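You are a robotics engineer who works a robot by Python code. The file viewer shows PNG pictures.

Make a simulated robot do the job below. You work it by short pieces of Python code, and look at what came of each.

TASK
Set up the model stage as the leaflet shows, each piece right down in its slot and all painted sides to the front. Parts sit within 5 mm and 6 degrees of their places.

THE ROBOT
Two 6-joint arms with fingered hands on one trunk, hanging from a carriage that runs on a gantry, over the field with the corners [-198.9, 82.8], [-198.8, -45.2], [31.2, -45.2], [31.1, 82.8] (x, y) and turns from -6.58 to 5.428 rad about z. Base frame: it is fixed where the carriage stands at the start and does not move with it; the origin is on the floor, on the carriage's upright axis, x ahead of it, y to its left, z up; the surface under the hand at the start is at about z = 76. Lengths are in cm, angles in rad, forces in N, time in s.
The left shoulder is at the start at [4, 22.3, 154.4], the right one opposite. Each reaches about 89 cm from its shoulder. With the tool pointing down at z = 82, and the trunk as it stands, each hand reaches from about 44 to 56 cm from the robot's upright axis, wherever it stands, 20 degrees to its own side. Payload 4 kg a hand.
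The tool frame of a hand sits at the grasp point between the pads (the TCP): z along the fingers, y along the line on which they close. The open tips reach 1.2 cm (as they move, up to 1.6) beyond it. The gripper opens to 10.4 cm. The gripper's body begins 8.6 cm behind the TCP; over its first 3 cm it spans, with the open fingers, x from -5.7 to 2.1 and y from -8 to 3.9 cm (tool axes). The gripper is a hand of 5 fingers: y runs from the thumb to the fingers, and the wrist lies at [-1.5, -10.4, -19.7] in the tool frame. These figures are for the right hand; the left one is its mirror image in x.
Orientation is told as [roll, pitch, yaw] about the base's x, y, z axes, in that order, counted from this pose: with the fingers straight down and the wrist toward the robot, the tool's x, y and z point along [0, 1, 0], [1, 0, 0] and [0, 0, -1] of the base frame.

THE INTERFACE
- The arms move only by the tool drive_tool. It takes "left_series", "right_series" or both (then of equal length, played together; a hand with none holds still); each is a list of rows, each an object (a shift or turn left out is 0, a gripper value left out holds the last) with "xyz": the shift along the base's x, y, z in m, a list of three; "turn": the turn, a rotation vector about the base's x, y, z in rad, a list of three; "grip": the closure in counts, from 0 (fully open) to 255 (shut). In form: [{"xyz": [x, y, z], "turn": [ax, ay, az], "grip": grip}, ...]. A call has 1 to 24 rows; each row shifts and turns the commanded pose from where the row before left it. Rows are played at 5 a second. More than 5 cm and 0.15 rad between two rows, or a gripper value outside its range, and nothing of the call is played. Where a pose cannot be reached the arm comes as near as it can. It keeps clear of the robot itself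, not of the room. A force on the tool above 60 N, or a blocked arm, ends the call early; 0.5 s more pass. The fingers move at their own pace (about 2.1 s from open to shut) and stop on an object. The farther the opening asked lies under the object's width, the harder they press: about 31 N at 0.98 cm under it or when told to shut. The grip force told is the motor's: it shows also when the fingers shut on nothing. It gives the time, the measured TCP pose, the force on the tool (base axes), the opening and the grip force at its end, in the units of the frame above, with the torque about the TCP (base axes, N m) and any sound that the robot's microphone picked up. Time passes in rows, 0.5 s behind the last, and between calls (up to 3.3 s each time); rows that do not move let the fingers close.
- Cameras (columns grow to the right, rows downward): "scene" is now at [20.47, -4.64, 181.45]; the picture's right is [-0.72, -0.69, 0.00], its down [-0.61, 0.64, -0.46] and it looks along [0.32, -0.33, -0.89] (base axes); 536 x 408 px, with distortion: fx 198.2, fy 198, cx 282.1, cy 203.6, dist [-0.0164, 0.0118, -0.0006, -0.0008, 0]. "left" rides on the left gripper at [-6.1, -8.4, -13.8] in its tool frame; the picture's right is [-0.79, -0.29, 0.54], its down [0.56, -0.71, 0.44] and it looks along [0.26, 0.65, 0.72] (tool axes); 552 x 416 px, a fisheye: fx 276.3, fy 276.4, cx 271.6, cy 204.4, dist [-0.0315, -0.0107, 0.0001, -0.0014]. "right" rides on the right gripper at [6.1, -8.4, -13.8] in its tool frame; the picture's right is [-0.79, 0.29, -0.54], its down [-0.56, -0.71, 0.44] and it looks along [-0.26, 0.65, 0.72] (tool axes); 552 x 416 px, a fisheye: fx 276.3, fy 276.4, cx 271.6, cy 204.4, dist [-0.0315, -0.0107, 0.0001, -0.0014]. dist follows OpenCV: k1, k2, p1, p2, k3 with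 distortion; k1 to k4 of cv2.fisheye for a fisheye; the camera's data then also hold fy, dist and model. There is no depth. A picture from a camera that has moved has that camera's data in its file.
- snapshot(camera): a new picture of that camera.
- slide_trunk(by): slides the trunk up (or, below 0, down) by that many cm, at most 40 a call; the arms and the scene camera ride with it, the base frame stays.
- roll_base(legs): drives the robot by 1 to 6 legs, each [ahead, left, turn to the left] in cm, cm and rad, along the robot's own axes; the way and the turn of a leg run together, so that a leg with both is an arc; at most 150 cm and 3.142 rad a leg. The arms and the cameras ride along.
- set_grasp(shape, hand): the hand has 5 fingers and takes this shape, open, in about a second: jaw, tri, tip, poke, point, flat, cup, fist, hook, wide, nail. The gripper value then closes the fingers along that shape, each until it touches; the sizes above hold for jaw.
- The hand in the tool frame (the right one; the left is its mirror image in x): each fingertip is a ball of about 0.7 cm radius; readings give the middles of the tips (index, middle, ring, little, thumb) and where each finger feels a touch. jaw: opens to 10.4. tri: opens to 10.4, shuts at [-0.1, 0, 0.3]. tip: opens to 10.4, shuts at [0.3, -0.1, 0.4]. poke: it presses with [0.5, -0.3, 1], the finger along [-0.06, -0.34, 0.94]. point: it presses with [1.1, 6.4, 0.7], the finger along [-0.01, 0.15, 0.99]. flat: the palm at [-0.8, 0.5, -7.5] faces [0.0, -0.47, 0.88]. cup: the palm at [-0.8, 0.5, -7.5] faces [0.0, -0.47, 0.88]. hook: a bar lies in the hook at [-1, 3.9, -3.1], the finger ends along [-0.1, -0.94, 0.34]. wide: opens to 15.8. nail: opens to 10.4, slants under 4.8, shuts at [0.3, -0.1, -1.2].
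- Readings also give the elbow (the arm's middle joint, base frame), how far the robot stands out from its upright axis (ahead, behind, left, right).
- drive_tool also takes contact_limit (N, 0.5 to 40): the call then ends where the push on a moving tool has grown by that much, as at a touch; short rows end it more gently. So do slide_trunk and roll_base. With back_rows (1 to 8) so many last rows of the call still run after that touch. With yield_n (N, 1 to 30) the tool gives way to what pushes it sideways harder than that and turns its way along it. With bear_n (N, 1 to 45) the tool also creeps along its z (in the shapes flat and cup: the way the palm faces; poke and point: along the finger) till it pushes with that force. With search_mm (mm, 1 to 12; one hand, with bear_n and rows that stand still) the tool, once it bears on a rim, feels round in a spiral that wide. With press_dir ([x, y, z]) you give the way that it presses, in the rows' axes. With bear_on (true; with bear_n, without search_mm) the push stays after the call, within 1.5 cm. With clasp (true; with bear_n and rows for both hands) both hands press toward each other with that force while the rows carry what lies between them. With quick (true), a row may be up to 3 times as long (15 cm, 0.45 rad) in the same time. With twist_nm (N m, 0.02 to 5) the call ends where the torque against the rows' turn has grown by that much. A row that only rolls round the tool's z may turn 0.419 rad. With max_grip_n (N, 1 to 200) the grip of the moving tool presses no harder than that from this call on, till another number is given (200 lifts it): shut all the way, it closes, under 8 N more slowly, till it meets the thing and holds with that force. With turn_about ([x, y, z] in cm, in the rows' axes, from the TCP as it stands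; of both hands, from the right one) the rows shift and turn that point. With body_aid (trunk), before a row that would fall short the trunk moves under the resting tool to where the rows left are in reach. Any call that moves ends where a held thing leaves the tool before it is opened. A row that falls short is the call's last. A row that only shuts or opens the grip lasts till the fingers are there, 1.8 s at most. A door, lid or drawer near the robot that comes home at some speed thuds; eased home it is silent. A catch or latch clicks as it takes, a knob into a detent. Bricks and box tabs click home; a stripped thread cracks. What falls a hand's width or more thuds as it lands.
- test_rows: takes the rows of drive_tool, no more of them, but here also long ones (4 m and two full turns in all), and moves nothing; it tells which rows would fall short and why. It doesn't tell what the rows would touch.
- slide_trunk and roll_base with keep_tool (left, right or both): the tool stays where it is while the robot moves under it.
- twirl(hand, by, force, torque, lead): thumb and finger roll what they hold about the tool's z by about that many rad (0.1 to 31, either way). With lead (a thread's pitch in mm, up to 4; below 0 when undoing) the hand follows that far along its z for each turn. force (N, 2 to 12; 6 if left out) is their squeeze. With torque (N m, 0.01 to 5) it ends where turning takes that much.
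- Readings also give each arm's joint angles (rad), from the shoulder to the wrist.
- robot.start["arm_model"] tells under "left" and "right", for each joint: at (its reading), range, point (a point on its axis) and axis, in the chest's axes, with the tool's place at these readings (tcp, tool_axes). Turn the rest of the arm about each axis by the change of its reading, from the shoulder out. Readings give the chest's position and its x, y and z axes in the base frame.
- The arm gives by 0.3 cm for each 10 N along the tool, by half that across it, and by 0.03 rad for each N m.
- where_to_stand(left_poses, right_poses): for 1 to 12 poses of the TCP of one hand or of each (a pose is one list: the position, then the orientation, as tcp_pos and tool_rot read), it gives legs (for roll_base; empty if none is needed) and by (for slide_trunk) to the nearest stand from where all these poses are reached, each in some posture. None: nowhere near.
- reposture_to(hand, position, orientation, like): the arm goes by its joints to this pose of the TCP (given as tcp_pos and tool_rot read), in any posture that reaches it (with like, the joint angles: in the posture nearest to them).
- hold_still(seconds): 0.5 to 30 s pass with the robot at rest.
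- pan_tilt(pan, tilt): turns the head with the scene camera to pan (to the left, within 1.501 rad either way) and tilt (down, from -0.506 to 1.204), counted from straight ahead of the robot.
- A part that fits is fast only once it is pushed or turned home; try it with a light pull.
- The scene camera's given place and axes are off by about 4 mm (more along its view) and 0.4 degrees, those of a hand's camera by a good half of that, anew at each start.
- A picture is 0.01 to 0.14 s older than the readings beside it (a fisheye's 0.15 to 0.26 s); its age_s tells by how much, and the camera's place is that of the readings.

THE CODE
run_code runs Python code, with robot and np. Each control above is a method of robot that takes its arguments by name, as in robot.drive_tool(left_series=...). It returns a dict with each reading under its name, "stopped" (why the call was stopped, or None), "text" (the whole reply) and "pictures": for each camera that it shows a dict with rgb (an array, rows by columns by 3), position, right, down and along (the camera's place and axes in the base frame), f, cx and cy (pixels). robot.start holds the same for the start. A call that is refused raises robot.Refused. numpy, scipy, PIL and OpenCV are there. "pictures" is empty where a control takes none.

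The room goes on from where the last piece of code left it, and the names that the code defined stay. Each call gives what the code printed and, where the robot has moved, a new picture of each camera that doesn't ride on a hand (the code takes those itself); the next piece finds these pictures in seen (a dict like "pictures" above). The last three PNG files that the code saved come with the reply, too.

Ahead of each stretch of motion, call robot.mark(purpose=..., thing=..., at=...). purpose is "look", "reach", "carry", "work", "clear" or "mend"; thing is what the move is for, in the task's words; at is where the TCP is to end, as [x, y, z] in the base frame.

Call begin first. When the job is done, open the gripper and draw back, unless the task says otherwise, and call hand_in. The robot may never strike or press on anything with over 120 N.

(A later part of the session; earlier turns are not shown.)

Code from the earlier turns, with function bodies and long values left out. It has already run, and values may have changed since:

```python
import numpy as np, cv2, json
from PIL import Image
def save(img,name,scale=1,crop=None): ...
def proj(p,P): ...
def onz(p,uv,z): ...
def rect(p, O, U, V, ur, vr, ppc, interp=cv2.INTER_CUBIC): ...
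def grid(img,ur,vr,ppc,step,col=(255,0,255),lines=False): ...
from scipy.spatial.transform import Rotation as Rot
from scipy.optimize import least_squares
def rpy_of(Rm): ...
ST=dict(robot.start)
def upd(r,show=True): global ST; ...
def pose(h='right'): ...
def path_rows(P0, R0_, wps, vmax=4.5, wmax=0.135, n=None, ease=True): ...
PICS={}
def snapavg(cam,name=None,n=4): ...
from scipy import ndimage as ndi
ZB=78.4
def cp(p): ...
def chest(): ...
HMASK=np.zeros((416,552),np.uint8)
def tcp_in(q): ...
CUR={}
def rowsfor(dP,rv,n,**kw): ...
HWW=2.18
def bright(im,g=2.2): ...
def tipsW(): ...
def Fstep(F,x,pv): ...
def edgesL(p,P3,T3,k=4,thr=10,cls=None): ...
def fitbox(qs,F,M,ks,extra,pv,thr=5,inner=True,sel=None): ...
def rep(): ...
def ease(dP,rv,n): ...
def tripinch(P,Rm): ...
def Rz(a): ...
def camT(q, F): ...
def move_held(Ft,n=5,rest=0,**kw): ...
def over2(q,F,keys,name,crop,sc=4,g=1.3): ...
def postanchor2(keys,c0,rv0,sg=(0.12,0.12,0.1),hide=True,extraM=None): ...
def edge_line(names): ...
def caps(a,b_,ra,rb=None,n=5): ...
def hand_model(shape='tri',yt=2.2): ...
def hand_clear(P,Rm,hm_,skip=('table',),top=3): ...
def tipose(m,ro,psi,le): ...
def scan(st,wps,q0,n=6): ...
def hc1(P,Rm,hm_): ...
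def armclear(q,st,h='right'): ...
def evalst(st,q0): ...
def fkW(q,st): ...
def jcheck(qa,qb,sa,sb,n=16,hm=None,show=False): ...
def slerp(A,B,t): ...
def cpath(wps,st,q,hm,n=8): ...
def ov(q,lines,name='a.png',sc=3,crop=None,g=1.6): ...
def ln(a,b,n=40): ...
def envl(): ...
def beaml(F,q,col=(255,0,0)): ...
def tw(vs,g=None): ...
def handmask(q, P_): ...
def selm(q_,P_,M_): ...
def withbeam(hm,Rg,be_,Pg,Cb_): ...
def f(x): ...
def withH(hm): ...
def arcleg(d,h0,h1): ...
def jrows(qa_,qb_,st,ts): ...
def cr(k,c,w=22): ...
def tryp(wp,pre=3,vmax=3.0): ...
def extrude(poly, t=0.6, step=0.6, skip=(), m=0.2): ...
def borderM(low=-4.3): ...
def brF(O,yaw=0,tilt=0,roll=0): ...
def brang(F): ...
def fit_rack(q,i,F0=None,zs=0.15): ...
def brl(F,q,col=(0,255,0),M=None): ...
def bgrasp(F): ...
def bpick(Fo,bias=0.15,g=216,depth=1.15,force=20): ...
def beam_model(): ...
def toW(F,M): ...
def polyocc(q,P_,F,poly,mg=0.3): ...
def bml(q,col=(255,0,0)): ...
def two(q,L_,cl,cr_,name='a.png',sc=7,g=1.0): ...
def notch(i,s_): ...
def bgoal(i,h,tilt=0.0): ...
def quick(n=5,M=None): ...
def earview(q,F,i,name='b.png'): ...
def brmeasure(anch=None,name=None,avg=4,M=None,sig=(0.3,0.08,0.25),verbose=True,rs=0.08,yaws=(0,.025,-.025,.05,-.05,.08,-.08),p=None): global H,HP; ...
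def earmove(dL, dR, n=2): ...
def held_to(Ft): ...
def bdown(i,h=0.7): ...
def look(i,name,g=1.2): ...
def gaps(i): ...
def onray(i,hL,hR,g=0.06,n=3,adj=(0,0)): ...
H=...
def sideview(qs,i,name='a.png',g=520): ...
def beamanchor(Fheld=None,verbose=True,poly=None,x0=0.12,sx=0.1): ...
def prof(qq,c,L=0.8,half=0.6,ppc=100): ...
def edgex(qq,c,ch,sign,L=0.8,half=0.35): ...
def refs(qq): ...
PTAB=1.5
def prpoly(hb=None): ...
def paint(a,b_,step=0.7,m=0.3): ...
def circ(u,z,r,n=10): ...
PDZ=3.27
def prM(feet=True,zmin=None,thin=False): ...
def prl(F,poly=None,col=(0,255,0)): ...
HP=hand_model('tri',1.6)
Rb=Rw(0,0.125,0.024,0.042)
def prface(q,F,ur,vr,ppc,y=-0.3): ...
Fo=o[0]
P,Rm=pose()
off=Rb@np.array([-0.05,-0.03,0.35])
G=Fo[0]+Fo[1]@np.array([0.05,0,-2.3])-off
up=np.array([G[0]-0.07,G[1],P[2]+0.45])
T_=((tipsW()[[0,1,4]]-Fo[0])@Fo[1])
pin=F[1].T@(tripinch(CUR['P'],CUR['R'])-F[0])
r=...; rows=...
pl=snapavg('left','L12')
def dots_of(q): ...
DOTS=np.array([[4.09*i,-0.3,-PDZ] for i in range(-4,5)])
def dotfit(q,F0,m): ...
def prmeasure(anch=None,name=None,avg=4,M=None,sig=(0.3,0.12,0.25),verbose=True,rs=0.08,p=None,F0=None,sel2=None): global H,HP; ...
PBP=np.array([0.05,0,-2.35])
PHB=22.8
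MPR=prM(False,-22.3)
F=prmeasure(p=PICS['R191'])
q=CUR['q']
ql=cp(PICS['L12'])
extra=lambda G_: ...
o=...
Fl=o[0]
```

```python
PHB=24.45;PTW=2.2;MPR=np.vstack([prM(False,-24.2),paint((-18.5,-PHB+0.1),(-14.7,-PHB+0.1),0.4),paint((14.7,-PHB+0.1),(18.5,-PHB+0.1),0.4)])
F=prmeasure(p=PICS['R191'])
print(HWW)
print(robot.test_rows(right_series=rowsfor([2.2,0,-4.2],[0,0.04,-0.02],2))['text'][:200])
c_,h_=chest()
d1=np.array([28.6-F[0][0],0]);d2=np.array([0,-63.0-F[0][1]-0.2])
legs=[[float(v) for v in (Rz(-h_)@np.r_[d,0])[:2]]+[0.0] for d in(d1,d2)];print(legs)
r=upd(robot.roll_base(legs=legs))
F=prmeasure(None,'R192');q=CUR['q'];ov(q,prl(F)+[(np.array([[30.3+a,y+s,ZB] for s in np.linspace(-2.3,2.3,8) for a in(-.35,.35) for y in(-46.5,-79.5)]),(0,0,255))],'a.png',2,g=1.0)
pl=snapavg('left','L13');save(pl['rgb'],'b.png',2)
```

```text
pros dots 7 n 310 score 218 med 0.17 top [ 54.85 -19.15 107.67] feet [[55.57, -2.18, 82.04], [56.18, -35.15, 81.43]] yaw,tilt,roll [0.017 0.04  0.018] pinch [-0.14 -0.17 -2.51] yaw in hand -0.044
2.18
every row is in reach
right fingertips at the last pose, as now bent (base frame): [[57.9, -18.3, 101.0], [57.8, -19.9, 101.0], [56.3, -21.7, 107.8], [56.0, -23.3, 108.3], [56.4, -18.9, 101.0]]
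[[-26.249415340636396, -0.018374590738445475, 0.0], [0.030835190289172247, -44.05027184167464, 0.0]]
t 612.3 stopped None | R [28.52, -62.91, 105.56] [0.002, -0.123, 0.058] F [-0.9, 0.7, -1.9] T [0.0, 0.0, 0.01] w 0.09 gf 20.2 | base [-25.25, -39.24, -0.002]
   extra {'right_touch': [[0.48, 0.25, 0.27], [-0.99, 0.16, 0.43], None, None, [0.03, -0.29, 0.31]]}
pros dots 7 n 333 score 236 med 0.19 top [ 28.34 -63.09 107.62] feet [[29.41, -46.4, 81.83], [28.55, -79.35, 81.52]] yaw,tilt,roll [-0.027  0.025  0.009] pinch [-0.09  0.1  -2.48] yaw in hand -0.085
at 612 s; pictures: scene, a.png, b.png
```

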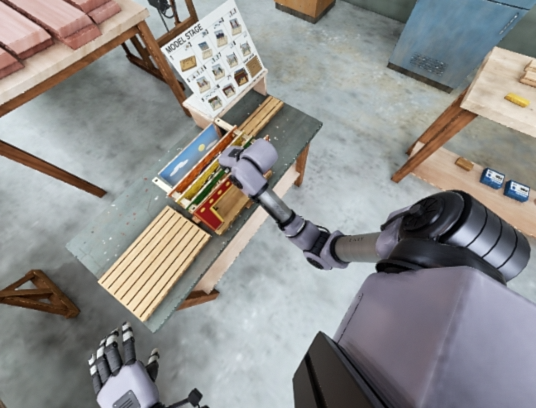

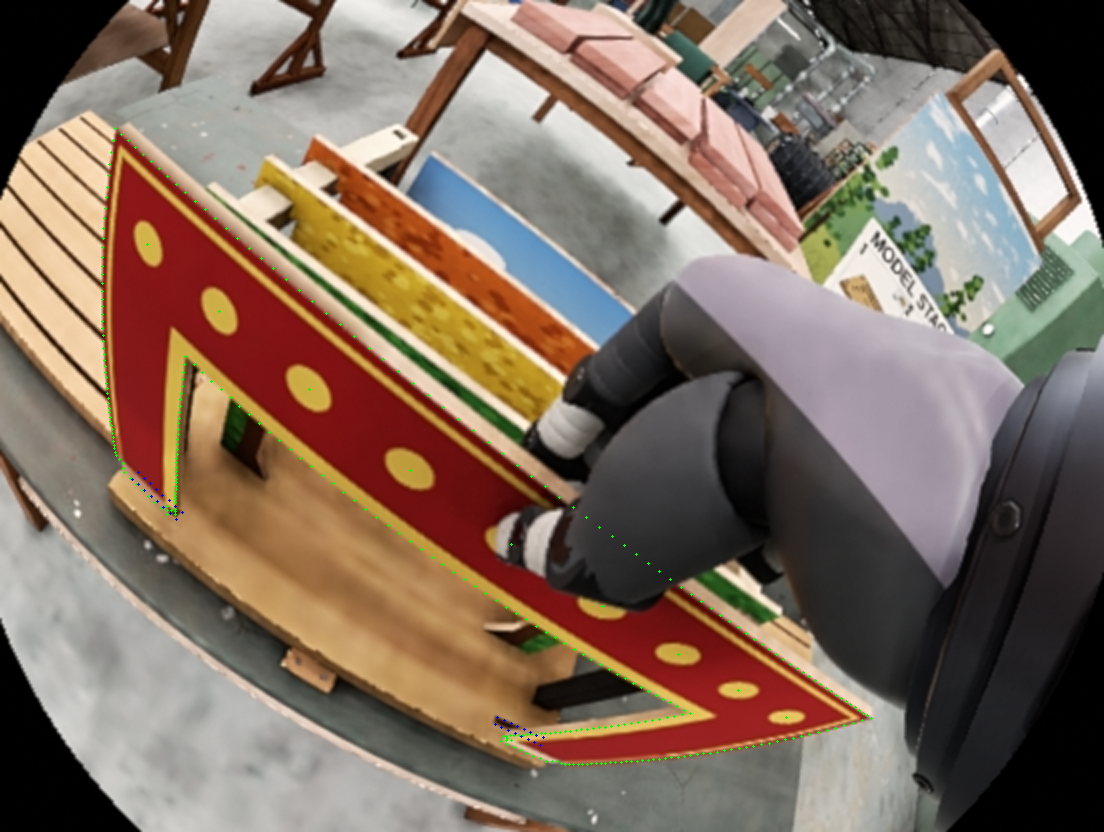

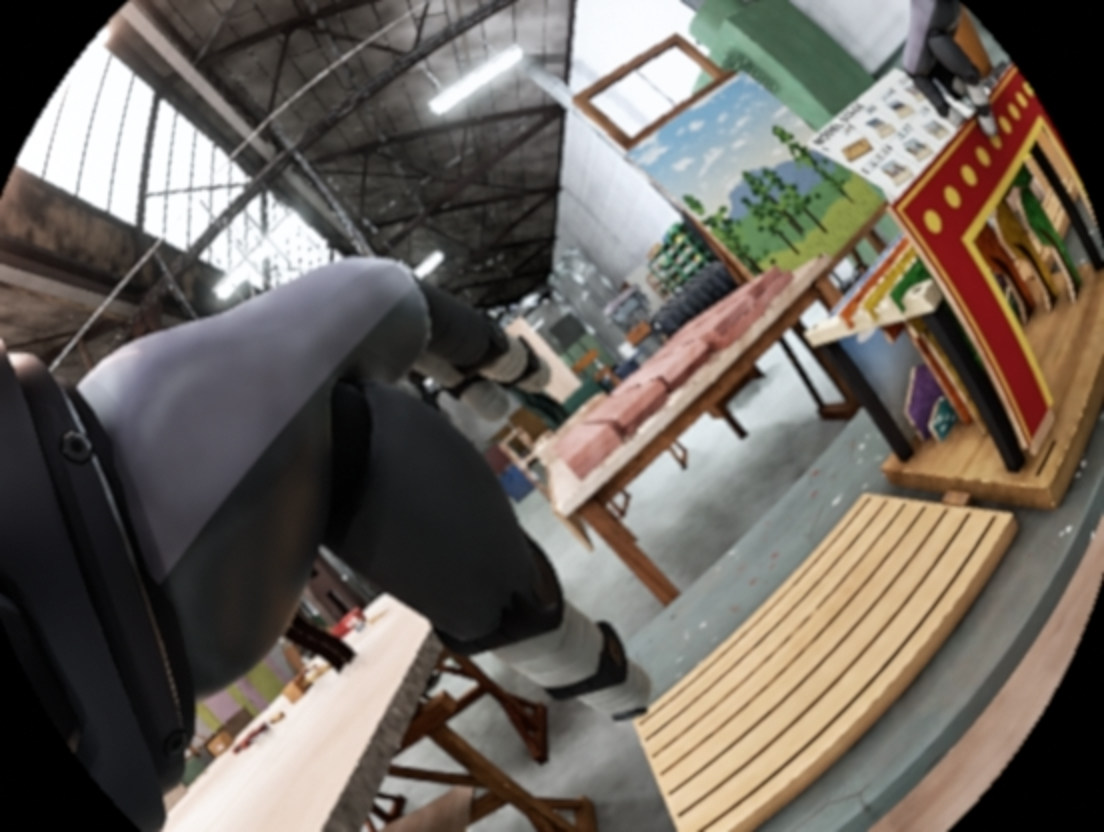

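```python
print(ST['right_fingertips'])
for i in range(5):
    r=upd(robot.hold_still(seconds=0.5),False)
    print(r['t'],r['right_fingertips'][0],r['right_fingertips'][1],r['right_fingertips'][4],r['right_gripper_force'])
    F=prmeasure(None,None,avg=1)
```

```text
[[0.57, 0.72, 0.4], [-1.0, 0.55, 0.44], [-2.66, -0.49, -6.5], [-4.3, -0.78, -7.09], [0.08, -0.78, 0.39]]
612.8 [0.57, 0.72, 0.4] [-1.0, 0.55, 0.44] [0.08, -0.78, 0.39] 20.2
pros dots 7 n 328 score 229 med 0.19 top [ 28.39 -63.13 107.56] feet [[29.46, -46.46, 81.75], [28.6, -79.41, 81.47]] yaw,tilt,roll [-0.027  0.025  0.008] pinch [-0.13  0.   -2.31] yaw in hand -0.085
613.3 [0.57, 0.72, 0.4] [-1.0, 0.55, 0.44] [0.08, -0.78, 0.39] 20.6
pros dots 7 n 327 score 229 med 0.19 top [ 28.38 -63.14 107.57] feet [[29.5, -46.22, 81.93], [28.65, -79.17, 81.32]] yaw,tilt,roll [-0.027  0.027  0.018] pinch [-0.12  0.01 -2.33] yaw in hand -0.085
613.8 [0.57, 0.72, 0.4] [-1.0, 0.55, 0.44] [0.08, -0.78, 0.39] 20.2
pros dots 7 n 331 score 228 med 0.21 top [ 28.37 -63.14 107.58] feet [[29.54, -46.12, 82.01], [28.69, -79.06, 81.27]] yaw,tilt,roll [-0.027  0.029  0.022] pinch [-0.11  0.01 -2.34] yaw in hand -0.085
614.3 [0.57, 0.72, 0.4] [-1.0, 0.55, 0.44] [0.08, -0.78, 0.39] 20.3
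pros dots 7 n 330 score 229 med 0.21 top [ 28.36 -63.14 107.58] feet [[29.54, -46.11, 82.02], [28.69, -79.04, 81.25]] yaw,tilt,roll [-0.027  0.029  0.023] pinch [-0.11  0.01 -2.34] yaw in hand -0.085
614.8 [0.57, 0.72, 0.4] [-1.0, 0.55, 0.44] [0.08, -0.78, 0.39] 19.9
pros dots 7 n 329 score 228 med 0.18 top [ 28.38 -63.07 107.57] feet [[29.58, -46.14, 81.94], [28.66, -79.07, 81.3]] yaw,tilt,roll [-0.029  0.028  0.019] pinch [-0.04  0.01 -2.33] yaw in hand -0.087
at 615 s; pictures: scene
```

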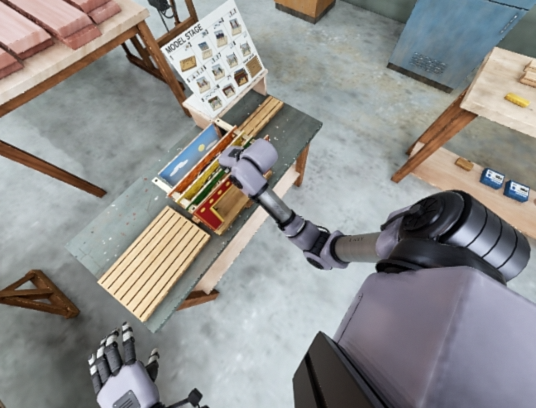

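```python
F=prmeasure(None,'R193');q=CUR['q']
def prtop(q,y,xr=(27,33),w=4.5,ppc=70,g=1.0):
    ur=(-y-w,-y+w);im=rect(q,[0,0,ZB],[0,-1,0],[1,0,0],ur,xr,ppc);im=bright(im,g).copy()
    for s_ in(-1,1):
        for t_ in(-1,1): cv2.drawMarker(im,(int((-y+s_*2.35-ur[0])*ppc),int((xr[1]-30.295-t_*0.35)*ppc)),(0,255,0),cv2.MARKER_CROSS,12,1)
    return grid(im,ur,xr,ppc,1,col=(0,255,255))
pl=snapavg('left','L14');ql=cp(pl)
Image.fromarray(np.vstack([np.hstack([prtop(q,-46.49),prtop(q,-79.5)]),np.hstack([prtop(ql,-46.49,xr=(27,33),g=1.3),prtop(ql,-79.5,g=1.3)])])).save('a.png')
# earlier pictures in which both slots and the front edge are seen
c=[]
for k,p in PICS.items():
    if not k.startswith('R'): continue
    qq=cp(p) if 'cam' in p else None
    if qq is None: continue
    pts=np.array([[30.3,-44,ZB],[30.3,-82,ZB],[28,-44,ZB],[28,-82,ZB]]);v=pts-qq['position']
    if ((v@qq['along'])/np.linalg.norm(v,axis=1)).min()<0.5: continue
    uv=proj(qq,pts)
    if (uv[:,0]>5).all() and (uv[:,0]<545).all() and (uv[:,1]>5).all() and (uv[:,1]<410).all() and (HMASK[uv[:,1].astype(int),uv[:,0].astype(int)]==0).all(): c.append((k,np.round(qq['position'],0).tolist()))
print(c)
```

```text
pros dots 7 n 328 score 227 med 0.2 top [ 28.36 -63.14 107.58] feet [[29.53, -46.15, 81.98], [28.68, -79.08, 81.27]] yaw,tilt,roll [-0.027  0.028  0.021] pinch [-0.1   0.01 -2.34] yaw in hand -0.085
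[('R72', [25.0, -31.0, 112.0]), ('R79', [24.0, -33.0, 112.0]), ('R80', [26.0, -35.0, 110.0]), ('R81', [27.0, -35.0, 110.0]), ('R82', [27.0, -36.0, 109.0]), ('R83', [26.0, -33.0, 106.0]), ('R192', [18.0, -57.0, 118.0]), ('R193', [18.0, -58.0, 118.0])]
at 615 s; pictures: a.png
```

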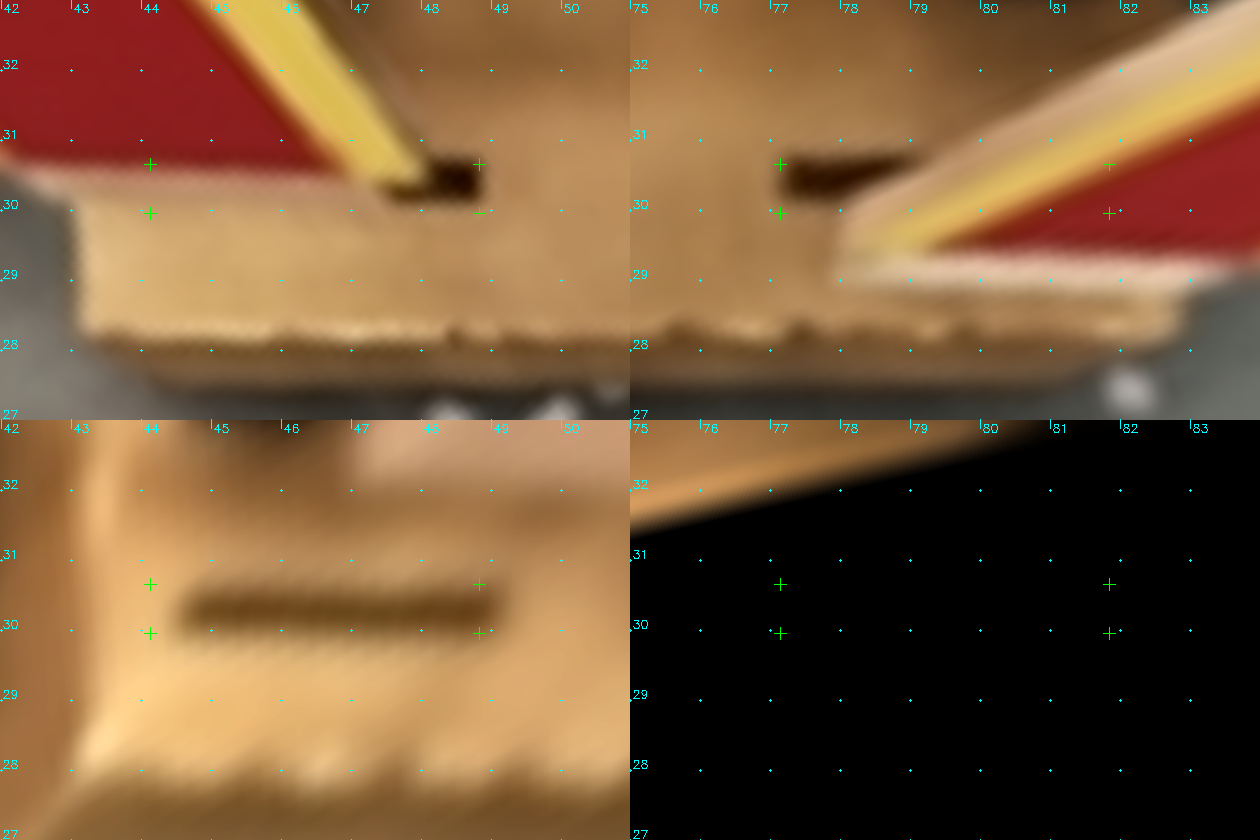

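```python
SX=30.295;SY={'L':-46.49,'R':-79.5}
def flatM(P,T): return np.c_[P,T,np.tile([0,0,1.],(len(P),1)),np.tile([0,0,1.],(len(P),1))]
def slotM():
    out=[]
    for y in SY.values():
        ys=np.arange(-2.0,2.01,0.2)
        for s in(-1,1):
            out.append(flatM(np.c_[np.full(len(ys),SX+s*0.3),y+ys,np.full(len(ys),ZB)],np.tile([0,1.,0],(len(ys),1))))
            for rep in range(2): out.append(flatM(np.array([[SX+t,y+s*2.33,ZB] for t in(-.08,0,.08)]),np.tile([1.,0,0],(3,1))))
    return np.vstack(out)
MSL=slotM();MFE=None
def fanchor(verbose=True,mg=0.35):
    def f(p):
        q=cp(p);q['raw']=p;C=q['position'];P,Rm=p['tcp'];Fb=(P+Rm@H[0],Rm@H[1])
        M=MSL if MFE is None else np.vstack([MSL,MFE])
        extra=lambda G_:np.r_[(G_[0]+G_[1]@C-C)/np.array([.2,.2,.15]),Rot.from_matrix(G_[1]).as_rotvec()/np.array([.004,.004,.01])]
        def sel(q_,P_,M_):
            ok=~handmask(q_,P_)
            for d in[(0,0,0),(mg,0,0),(-mg,0,0),(0,mg,0),(0,-mg,0)]: ok&=~polyocc(q_,P_+d,Fb,prpoly(),0.0)
            return ok
        o=max((fitbox([q],(np.array(d,float),np.eye(3)),M,(3,2,2),extra,C,thr=6,sel=sel) for d in[(0,0,0),(.15,0,0),(.3,0,0),(-.15,0,0),(.1,.25,0),(.1,-.25,0)]),key=lambda o:o[1])
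        G_=o[0];q2=camT(q,G_)
        if verbose: print('base n',o[3],'score',round(o[1]),'med',round(float(o[2]),2),'cam shift',(q2['position']-C).round(2),'mrad',(Rot.from_matrix(G_[1]).as_rotvec()*1000).round(1))
        return q2
    return f
F=prmeasure(fanchor(),p=PICS['R193']);q=CUR['q']
ys=np.arange(-43.8,-82.2,-0.4);Pf=np.c_[np.full(len(ys),28.02),ys,np.full(len(ys),ZB)];Tf=np.tile([0,1.,0],(len(ys),1))
xs=np.arange(28.4,29.7,0.15);Ps=np.c_[xs,np.full(len(xs),-43.05),np.full(len(xs),ZB)];Ts=np.tile([1.,0,0],(len(xs),1))
P_=np.vstack([Pf,Ps]);T_=np.vstack([Tf,Ts])
e,n,ok=edgesL(q,P_,T_,2,6);W=np.array([onz(q,uv,ZB) for uv in e]).reshape(-1,3)
print(ok.sum(),len(ok),W[:len(ys),0][ok[:len(ys)]].round(2),W[len(ys):,1].round(2))
MFE=flatM(W[ok],T_[ok])
F=prmeasure(fanchor(),p=PICS['R193']);q=CUR['q'];F=prmeasure(fanchor(),p=PICS['R192']);q2=CUR['q']
Image.fromarray(np.vstack([np.hstack([prtop(q,-46.49),prtop(q,-79.5)]),np.hstack([prtop(q2,-46.49),prtop(q2,-79.5)])])).save('a.png')
F=prmeasure(fanchor(),p=PICS['R193'],verbose=False)
```

```text
base n 28 score 21 med 0.05 cam shift [-0.14  0.09  0.19] mrad [-0.2 -0.7  4.6]
pros dots 7 n 329 score 227 med 0.19 top [ 28.2  -63.03 107.75] feet [[29.46, -46.1, 82.11], [28.39, -79.03, 81.46]] yaw,tilt,roll [-0.034  0.028  0.019] pinch [-0.04  0.01 -2.33] yaw in hand -0.087
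106 106 [28.17 28.12 28.13 28.12 28.09 28.11 28.14 28.09 28.06 28.09 28.08 28.11 28.14 28.11 28.14 28.1  28.12 28.12 28.09 28.09 28.09 28.07 28.07 28.05 28.07 28.13
 28.22 28.25 28.21 28.1  28.07 28.14 28.18 28.21 28.2  28.12 28.12 28.11 28.17 28.19 28.16 28.11 28.15 28.15 28.04 28.03 28.17 28.23 28.18 28.11 28.09 28.14
 28.11 28.12 28.13 28.13 28.12 28.11 28.09 28.07 28.02 28.16 28.18 28.1  28.05 28.06 28.1  28.12 28.09 28.02 28.12 28.09 28.12 28.08 28.13 28.13 28.14 28.02
 27.99 28.05 28.17 28.05 27.98 27.95 28.19 28.12 28.12 28.12 28.01 27.95 28.08 28.03 28.03 28.04 28.   27.95 27.92] [-43.06 -43.05 -43.06 -43.06 -43.06 -43.05 -43.04 -43.03 -43.02]
base n 134 score 127 med 0.0 cam shift [-0.14  0.09  0.18] mrad [-0.1 -0.7  4.6]
pros dots 7 n 329 score 227 med 0.19 top [ 28.2  -63.03 107.75] feet [[29.46, -46.1, 82.1], [28.39, -79.03, 81.46]] yaw,tilt,roll [-0.034  0.028  0.019] pinch [-0.04  0.01 -2.33] yaw in hand -0.087
base n 130 score 98 med 0.16 cam shift [-0.08 -0.02  0.12] mrad [ 1.8 -0.   4.1]
pros dots 7 n 331 score 234 med 0.2 top [ 28.22 -63.17 107.76] feet [[29.36, -46.55, 81.91], [28.38, -79.47, 81.65]] yaw,tilt,roll [-0.031  0.025  0.007] pinch [-0.09  0.11 -2.49] yaw in hand -0.085
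base n 134 score 127 med 0.0 cam shift [-0.14  0.09  0.18] mrad [-0.1 -0.7  4.6]
at 615 s; pictures: a.png
```

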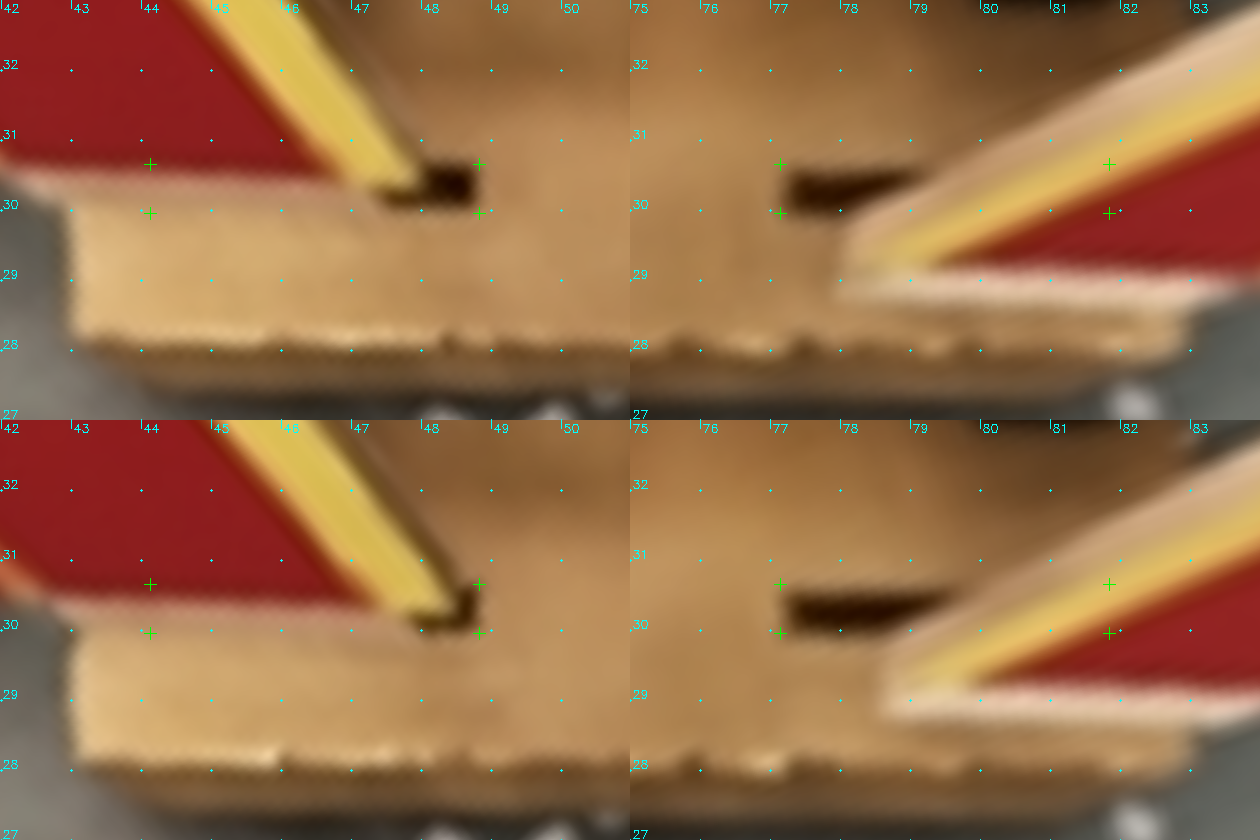

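```python
nf=len(ys);co=np.polyfit(ys,W[:nf,0],1);print(co,np.polyval(co,[-46.5,-79.5]))
W2=W.copy();W2[:nf,0]=np.polyval(co,ys);W2[nf:,1]=-43.05;W2[:nf,1]=ys;MFE=flatM(W2,T_)
F=prmeasure(fanchor(),p=PICS['R193'])
def tabs(F=None):
    F=F or CUR['F'];return F[0]+np.array([[-16.5,0,-PHB-PTAB],[16.5,0,-PHB-PTAB]])@F[1].T
def terr():
    e=tabs();return (e-np.array([[SX,SY['L'],ZB],[SX,SY['R'],ZB]])).round(2).tolist()
Ft=brF([0,0,0],0,0.0,brang(F)[2]);Ft=(np.array([SX,SY['R'],ZB+0.75])-tabs(Ft)[1],Ft[1])
dP,rv=held_to(Ft);print(dP,rv,Ft[0])
rows=ease(dP,rv,7)+[{},{}]
print(robot.test_rows(right_series=rows+[{'xyz':[0,0.004,-0.027]}])['text'][:60])
r=upd(robot.drive_tool(right_series=rows,contact_limit=3))
def prlook(name,w=3.6):
    F=prmeasure(fanchor(),name);q=CUR['q'];print('tab errors',terr())
    pl=snapavg('left','L'+name);ql=cp(pl)
    a=np.hstack([prtop(q,SY[s],(28.5,32),w,90) for s in 'LR'])
    b_=prtop(ql,SY['L'],(28,34),w,90,g=1.3);c_=cv2.resize(pl['rgb'][190:250,490:552],(b_.shape[1],b_.shape[0]),interpolation=cv2.INTER_CUBIC)
    Image.fromarray(np.vstack([a,np.hstack([b_,bright(c_,1.3)])[:,:a.shape[1]]])).save('a.png');return F
F=prlook('R194')
```

```text
[ 0.002 28.248] [28.14  28.064]
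base n 134 score 91 med 0.18 cam shift [-0.14  0.1   0.18] mrad [ 0.  -0.6  5.4]
pros dots 7 n 329 score 227 med 0.19 top [ 28.19 -63.01 107.76] feet [[29.48, -46.11, 82.08], [28.38, -79.02, 81.45]] yaw,tilt,roll [-0.035  0.028  0.019] pinch [-0.03  0.01 -2.34] yaw in hand -0.088
[ 2.042 -0.474 -1.188] [0.    0.028 0.035] [ 30.295 -63.49  106.573]
every row is in reach
right fingertips at the last pose, as 
t 617.0 stopped None | R [30.63, -63.52, 104.28] [0.0, -0.102, 0.092] F [-0.8, -0.6, -2.2] T [0.0, 0.01, 0.01] w 0.0 gf 20.1 | base [-25.25, -39.28, -0.002]
   extra {'left_mean force': [0.28, -0.06, -0.38], 'right_mean force': [0.17, 0.04, -1.71], 'right_touch': [[0.61, 0.35, 0.3], [-1.06, 0.29, 0.46], None, None, [-0.13, -0.29, 0.3]], "right joints allow a turn about the tool's z of": [0.349, -1.571]}
base n 146 score 95 med 0.21 cam shift [-0.1   0.04  0.05] mrad [ 1.1  0.3 -1.2]
pros dots 7 n 330 score 222 med 0.22 top [ 30.35 -63.63 106.48] feet [[29.59, -46.11, 81.2], [30.77, -78.99, 79.81]] yaw,tilt,roll [ 0.035 -0.005  0.042] pinch [ 0.03  0.17 -2.58] yaw in hand -0.058
tab errors [[-0.71, 0.38, 1.63], [0.48, 0.51, 0.25]]
at 617 s; pictures: scene, a.png
```

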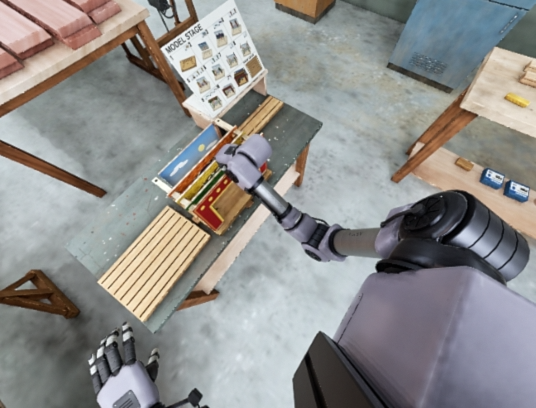

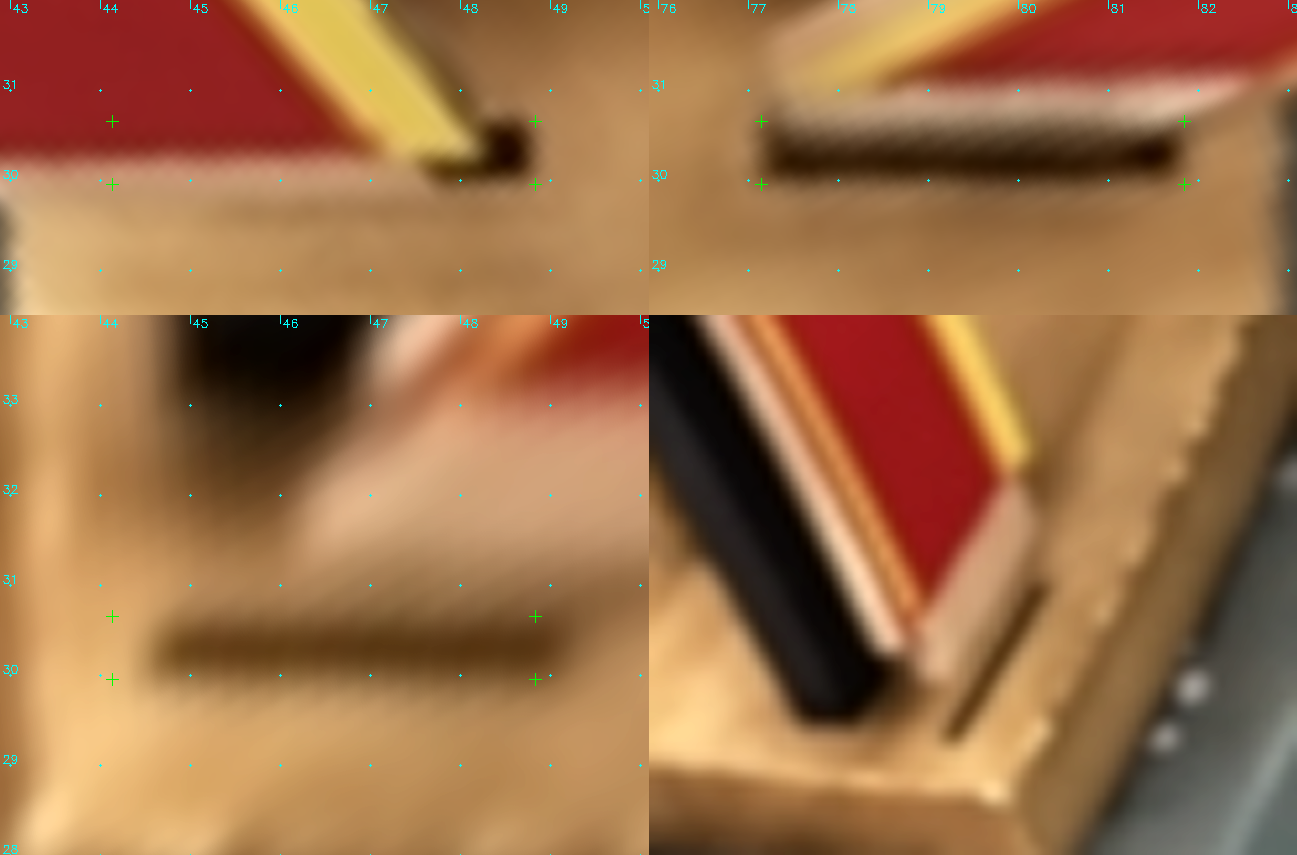

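```python
print(ST['right_fingertips'])
for i in range(3):
    r=upd(robot.hold_still(seconds=0.5),False)
    print(r['t'],r['right_fingertips'][0],r['right_fingertips'][1],r['right_fingertips'][4],r['right_gripper_force'])
    F=prmeasure(fanchor(False),None,avg=2);print(terr())
```

```text
[[0.57, 0.72, 0.4], [-1.01, 0.54, 0.53], [-2.66, -0.49, -6.5], [-4.3, -0.78, -7.09], [0.08, -0.78, 0.39]]
617.5 [0.57, 0.72, 0.4] [-1.08, 0.66, 0.34] [-0.06, -0.84, 0.34] 19.8
pros dots 7 n 322 score 212 med 0.22 top [ 30.3  -63.64 106.47] feet [[29.82, -46.41, 80.97], [30.86, -79.32, 79.98]] yaw,tilt,roll [0.03  0.003 0.03 ] pinch [ 0.09  0.2  -2.49] yaw in hand -0.062
[[-0.48, 0.08, 1.4], [0.56, 0.18, 0.41]]
618.0 [0.57, 0.72, 0.4] [-1.08, 0.66, 0.34] [-0.06, -0.84, 0.34] 20.0
pros dots 7 n 328 score 217 med 0.22 top [ 30.29 -63.63 106.52] feet [[29.83, -46.36, 81.05], [30.83, -79.27, 80.03]] yaw,tilt,roll [0.029 0.003 0.031] pinch [ 0.09  0.2  -2.5 ] yaw in hand -0.063
[[-0.46, 0.13, 1.48], [0.54, 0.23, 0.46]]
618.5 [0.57, 0.72, 0.4] [-1.08, 0.66, 0.34] [-0.06, -0.84, 0.34] 20.2
pros dots 7 n 330 score 218 med 0.22 top [ 30.3  -63.64 106.51] feet [[29.83, -46.38, 81.03], [30.83, -79.29, 80.03]] yaw,tilt,roll [0.029 0.002 0.03 ] pinch [ 0.09  0.18 -2.5 ] yaw in hand -0.063
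[[-0.47, 0.11, 1.46], [0.53, 0.21, 0.47]]
at 618 s; pictures: scene
```

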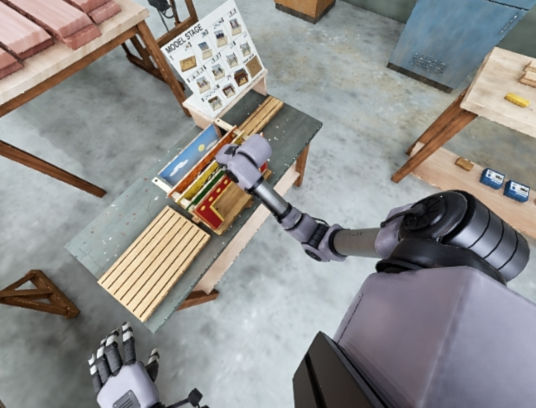

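```python
def tabmove(dL,dR,dy=0.0,n=4,dz=None):
    # dL,dR: wanted x shifts of left and right tab; by yaw about the pinch and a plain shift
    yaw=(dR-dL)/33.0;F=CUR['F'];c=tabs().mean(0);rv=np.array([0,0,yaw])
    dP=np.array([(dL+dR)/2,dy,dz or 0])+np.cross(rv,CUR['P']-c)
    return ease(dP,rv,n)
(eL,eR)=terr()
r=upd(robot.drive_tool(right_series=tabmove(-eL[0],-eR[0],-0.18,4,-0.2)+[{},{},{}],contact_limit=3))
print(ST['right_fingertips'])
F=prlook('R195')
```

```text
t 620.0 stopped None | R [30.48, -63.6, 104.24] [0.006, -0.098, 0.067] F [0.0, 0.0, -1.6] T [-0.02, 0.0, -0.02] w 0.0 gf 20.2 | base [-25.25, -39.28, -0.002]
   extra {'left_mean force': [0.2, -0.37, -0.26], 'right_mean force': [0.04, 0.08, -1.78], 'right_touch': [[0.62, 0.24, 0.28], [-0.95, 0.19, 0.4], None, None, [0.0, -0.4, 0.26]], "right joints allow a turn about the tool's z of": [0.175, -1.571]}
[[0.57, 0.72, 0.4], [-1.08, 0.66, 0.34], [-2.66, -0.49, -6.5], [-4.3, -0.78, -7.09], [-0.05, -0.81, 0.37]]
base n 182 score 121 med 0.18 cam shift [ 0.19 -0.17  0.05] mrad [-3.6  4.5  2.9]
pros dots 7 n 330 score 227 med 0.21 top [ 30.61 -63.93 106.41] feet [[30.89, -46.54, 81.02], [30.63, -79.45, 79.85]] yaw,tilt,roll [-0.009  0.006  0.036] pinch [ 0.06  0.08 -2.47] yaw in hand -0.073
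tab errors [[0.59, -0.05, 1.45], [0.33, 0.05, 0.28]]
at 620 s; pictures: scene, a.png
```

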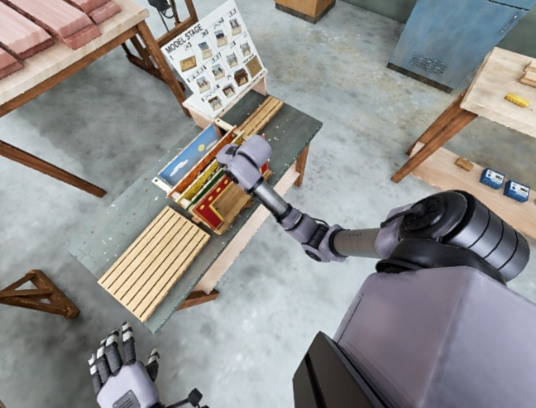

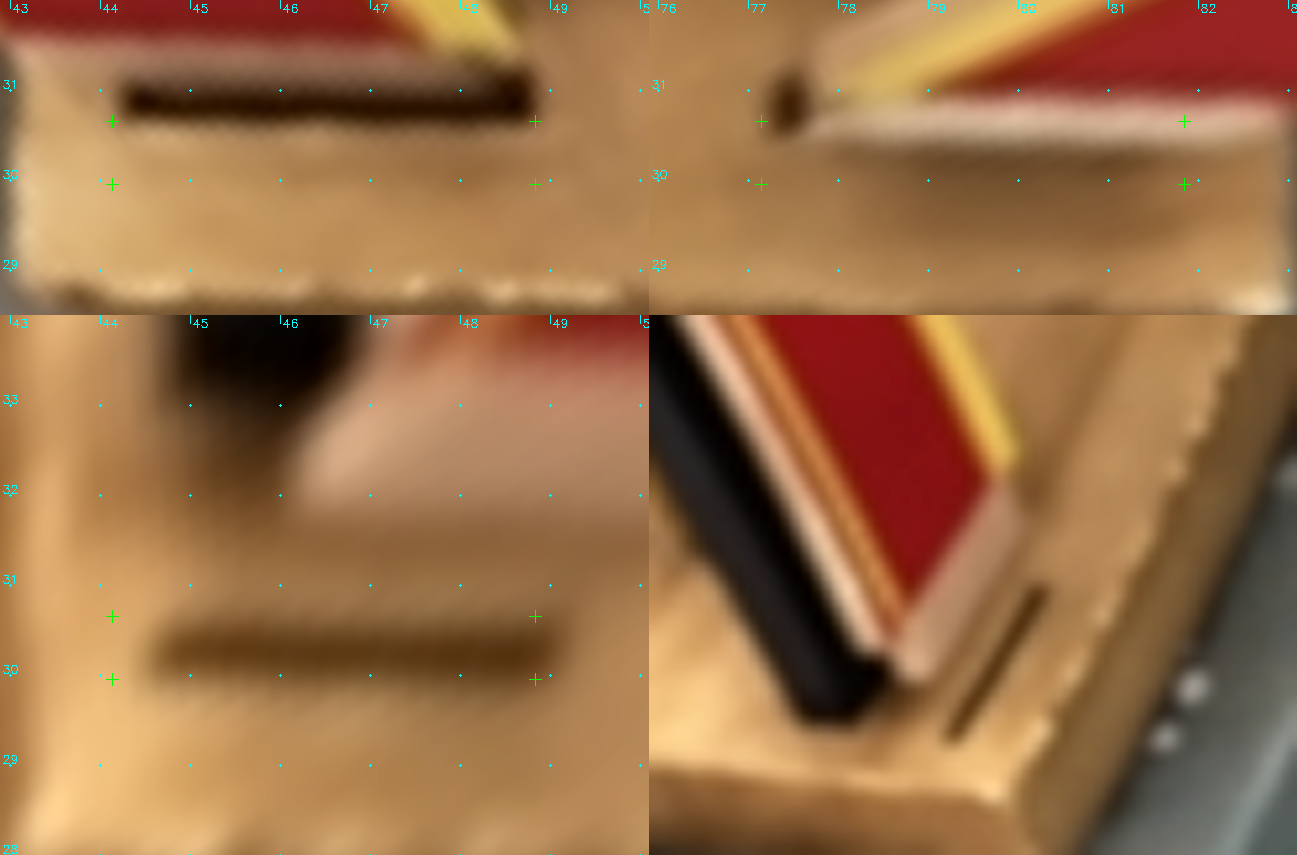

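```python
def fanchor(verbose=True,mg=0.35):
    def f(p):
        q=cp(p);q['raw']=p;C=q['position'];P,Rm=p['tcp'];Fb=(P+Rm@H[0],Rm@H[1])
        M=np.vstack([MSL,MFE]);s0=np.array([0.1,-0.05,-0.1])
        extra=lambda G_:np.r_[(G_[0]+G_[1]@C-C-s0)/np.array([.12,.15,.1]),Rot.from_matrix(G_[1]).as_rotvec()/np.array([.003,.002,.006])]
        def sel(q_,P_,M_):
            ok=~handmask(q_,P_)
            for d in[(0,0,0),(mg,0,0),(-mg,0,0),(0,mg,0),(0,-mg,0)]: ok&=~polyocc(q_,P_+d,Fb,prpoly(),0.0)
            return ok
        os_=[fitbox([q],(s0+np.array(d,float),np.eye(3)),M,(2.4,2,2),extra,C,thr=6,sel=sel) for d in[(0,0,0),(.15,0,0),(-.15,0,0),(0,.2,0),(0,-.2,0)]]
        def pol(G_):
            g=q['rgb'].astype(np.float32).mean(2);P_=G_[0]+MFE[:nf,:3]@G_[1].T
            v=[cv2.remap(g,*[proj(q,P_+[d,0,0]).astype(np.float32)[:,i:i+1] for i in(0,1)],cv2.INTER_LINEAR).mean() for d in(0.2,-0.25,-0.8)]
            return v[0]-v[1]>15 and v[0]>120
        good=[o for o in os_ if pol(o[0])] or os_
        o=max(good,key=lambda o:o[1]);G_=o[0];q2=camT(q,G_)
        if verbose: print('base n',o[3],'score',round(o[1]),'med',round(float(o[2]),2),'cam shift',(q2['position']-C).round(2),'mrad',(Rot.from_matrix(G_[1]).as_rotvec()*1000).round(1),'good',len(good))
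        return q2
    return f
def prshow(pl=None,w=3.6):
    q=CUR['q'];F=CUR['F'];ims=[]
    for s,u in(('L',-16.5),('R',16.5)):
        im=prtop(q,SY[s],(27.5,31.8),w,90);C=q['position']
        for uu in np.linspace(u-PTW,u+PTW,7):
            e=F[0]+F[1]@np.array([uu,-0.3,-PHB-PTAB]);g_=C+(e-C)*(ZB-C[2])/(e[2]-C[2]);cv2.circle(im,(int((-g_[1]+SY[s]+w)*90),int((31.8-g_[0])*90)),2,(0,0,255),-1)
        ims.append(im)
    a=np.hstack(ims)
    if pl is not None:
        ql=cp(pl);b_=prtop(ql,SY['L'],(28,34),w,90,g=1.3);c_=cv2.resize(pl['rgb'][190:250,490:552],(b_.shape[1],b_.shape[0]),interpolation=cv2.INTER_CUBIC)
        a=np.vstack([a,np.hstack([b_,bright(c_,1.3)])[:,:a.shape[1]]])
    Image.fromarray(a).save('a.png')
def prlook(name):
    F=prmeasure(fanchor(),name);print('tab errors',terr());prshow(snapavg('left','L'+name));return F
F=prmeasure(fanchor(),p=PICS['R195']);print(terr());prshow()
```

```text
base n 139 score 96 med 0.18 cam shift [-0.17  0.07  0.08] mrad [ 1.2 -0.7  2.3] good 5
pros dots 7 n 330 score 227 med 0.21 top [ 30.2  -63.74 106.41] feet [[30.33, -46.48, 80.95], [30.08, -79.39, 79.93]] yaw,tilt,roll [-0.009  0.     0.031] pinch [ 0.06  0.08 -2.47] yaw in hand -0.074
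[[0.03, 0.01, 1.38], [-0.21, 0.11, 0.36]]
at 620 s; pictures: a.png
```

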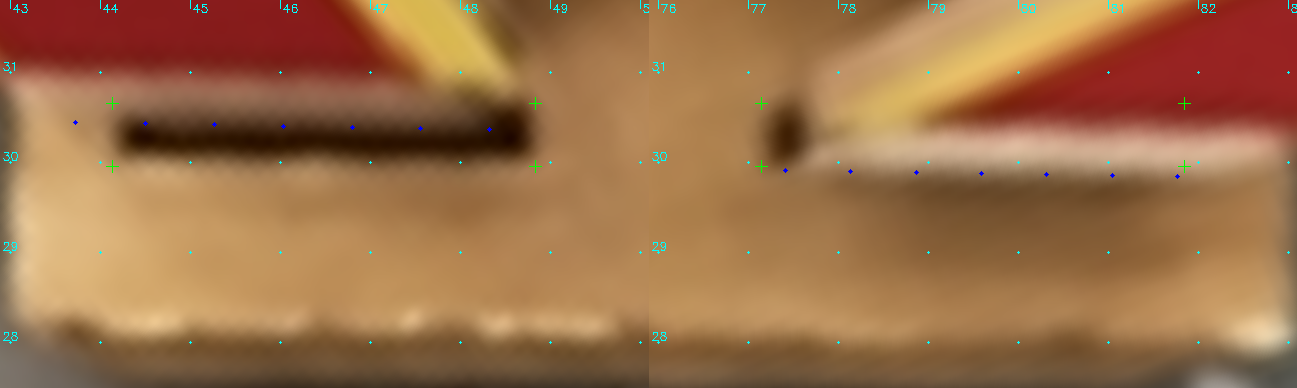

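```python
r=upd(robot.drive_tool(right_series=ease([0.17,-0.08,-0.15],[0,0,0],3)+[{},{}],contact_limit=3))
print(ST['right_fingertips'])
F=prlook('R196')
```

```text
t 621.2 stopped None | R [30.58, -63.73, 104.04] [0.006, -0.098, 0.067] F [0.0, -0.4, -1.5] T [-0.01, 0.0, 0.0] w 0.0 gf 19.3 | base [-25.25, -39.28, -0.002]
   extra {'left_mean force': [0.18, 0.1, 0.15], 'right_mean force': [0.08, -0.11, -1.28], 'right_touch': [[0.57, 0.27, 0.29], [-0.97, 0.2, 0.32], None, None, [-0.05, -0.46, 0.37]], "right joints allow a turn about the tool's z of": [0.349, -1.571]}
[[0.57, 0.72, 0.4], [-1.08, 0.66, 0.34], [-2.66, -0.49, -6.5], [-4.3, -0.78, -7.09], [-0.05, -0.81, 0.37]]
base n 149 score 107 med 0.16 cam shift [-0.13  0.13  0.19] mrad [ 1.1 -0.   2.7] good 5
pros dots 7 n 328 score 233 med 0.19 top [ 30.36 -63.88 106.27] feet [[30.52, -46.6, 80.82], [30.29, -79.51, 79.79]] yaw,tilt,roll [-0.008  0.002  0.032] pinch [-0.02  0.05 -2.41] yaw in hand -0.073
tab errors [[0.23, -0.11, 1.25], [-0.0, -0.01, 0.22]]
at 621 s; pictures: scene, a.png
```

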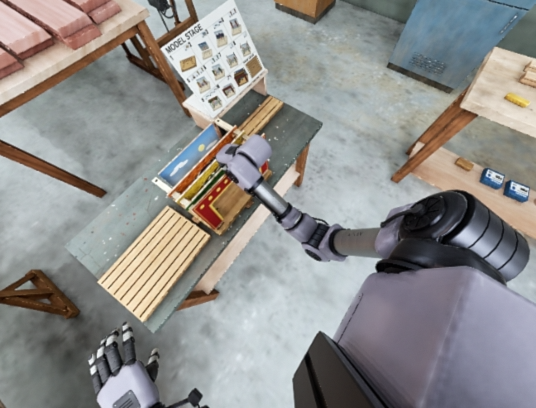

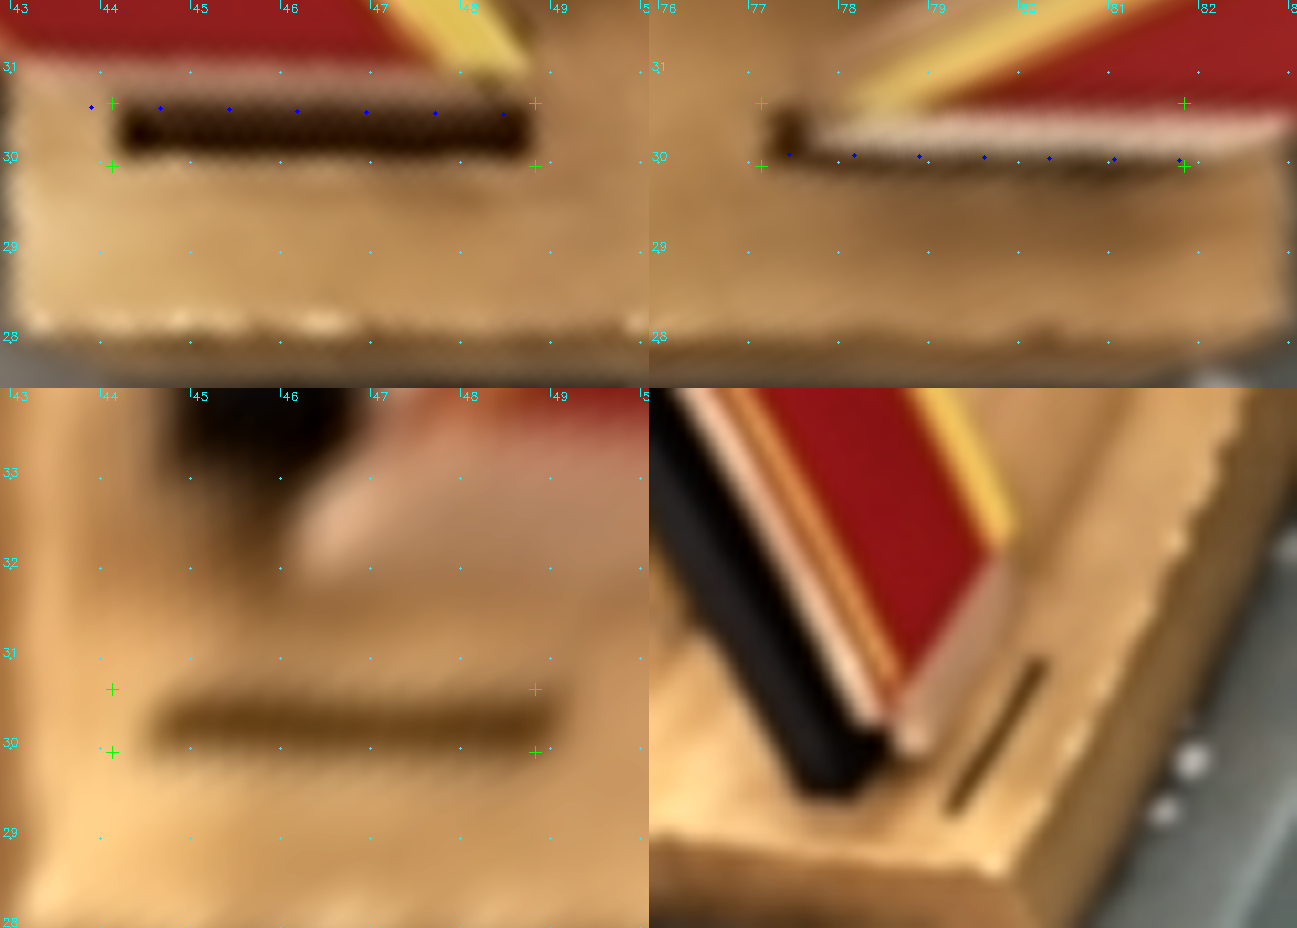

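```python
r=upd(robot.drive_tool(right_series=rowsfor([-0.02,0.03,-0.7],[0,0,0],4)+[{},{}],contact_limit=3))
print(ST['right_fingertips'])
F=prlook('R197')
```

```text
t 622.8 stopped stopped in row 5 (right hand): the force on the tool changed by as much as was asked; the commanded pose now lies on the row's line, as far along as the tool got | R [30.5, -63.67, 103.53] [0.006, -0.098, 0.067] F [0.2, 0.8, -1.6] T [0.03, -0.02, 0.03] w 0.0 gf 20.6 | base [-25.25, -39.28, -0.002]
   extra {'right_touch': [[0.62, 0.35, 0.3], [-0.98, 0.14, 0.42], None, None, [-0.04, -0.43, 0.29]], "right joints allow a turn about the tool's z of": [0.349, -1.571], 'stopped in row 5 (right hand)': "the force on the tool changed by as much as was asked; the commanded pose now lies on the row's line, as far along as the tool got"}
[[0.57, 0.72, 0.4], [-1.08, 0.66, 0.34], [-2.66, -0.49, -6.5], [-4.3, -0.78, -7.09], [-0.05, -0.81, 0.37]]
base n 139 score 94 med 0.19 cam shift [-0.14  0.04  0.21] mrad [0.8 0.  2.1] good 5
pros dots 7 n 326 score 230 med 0.2 top [ 30.28 -63.76 105.78] feet [[30.61, -46.58, 80.27], [30.26, -79.49, 79.36]] yaw,tilt,roll [-0.012  0.006  0.028] pinch [ 0.12  0.05 -2.41] yaw in hand -0.077
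tab errors [[0.31, -0.09, 0.7], [-0.03, 0.01, -0.21]]
at 623 s; pictures: scene, a.png
```

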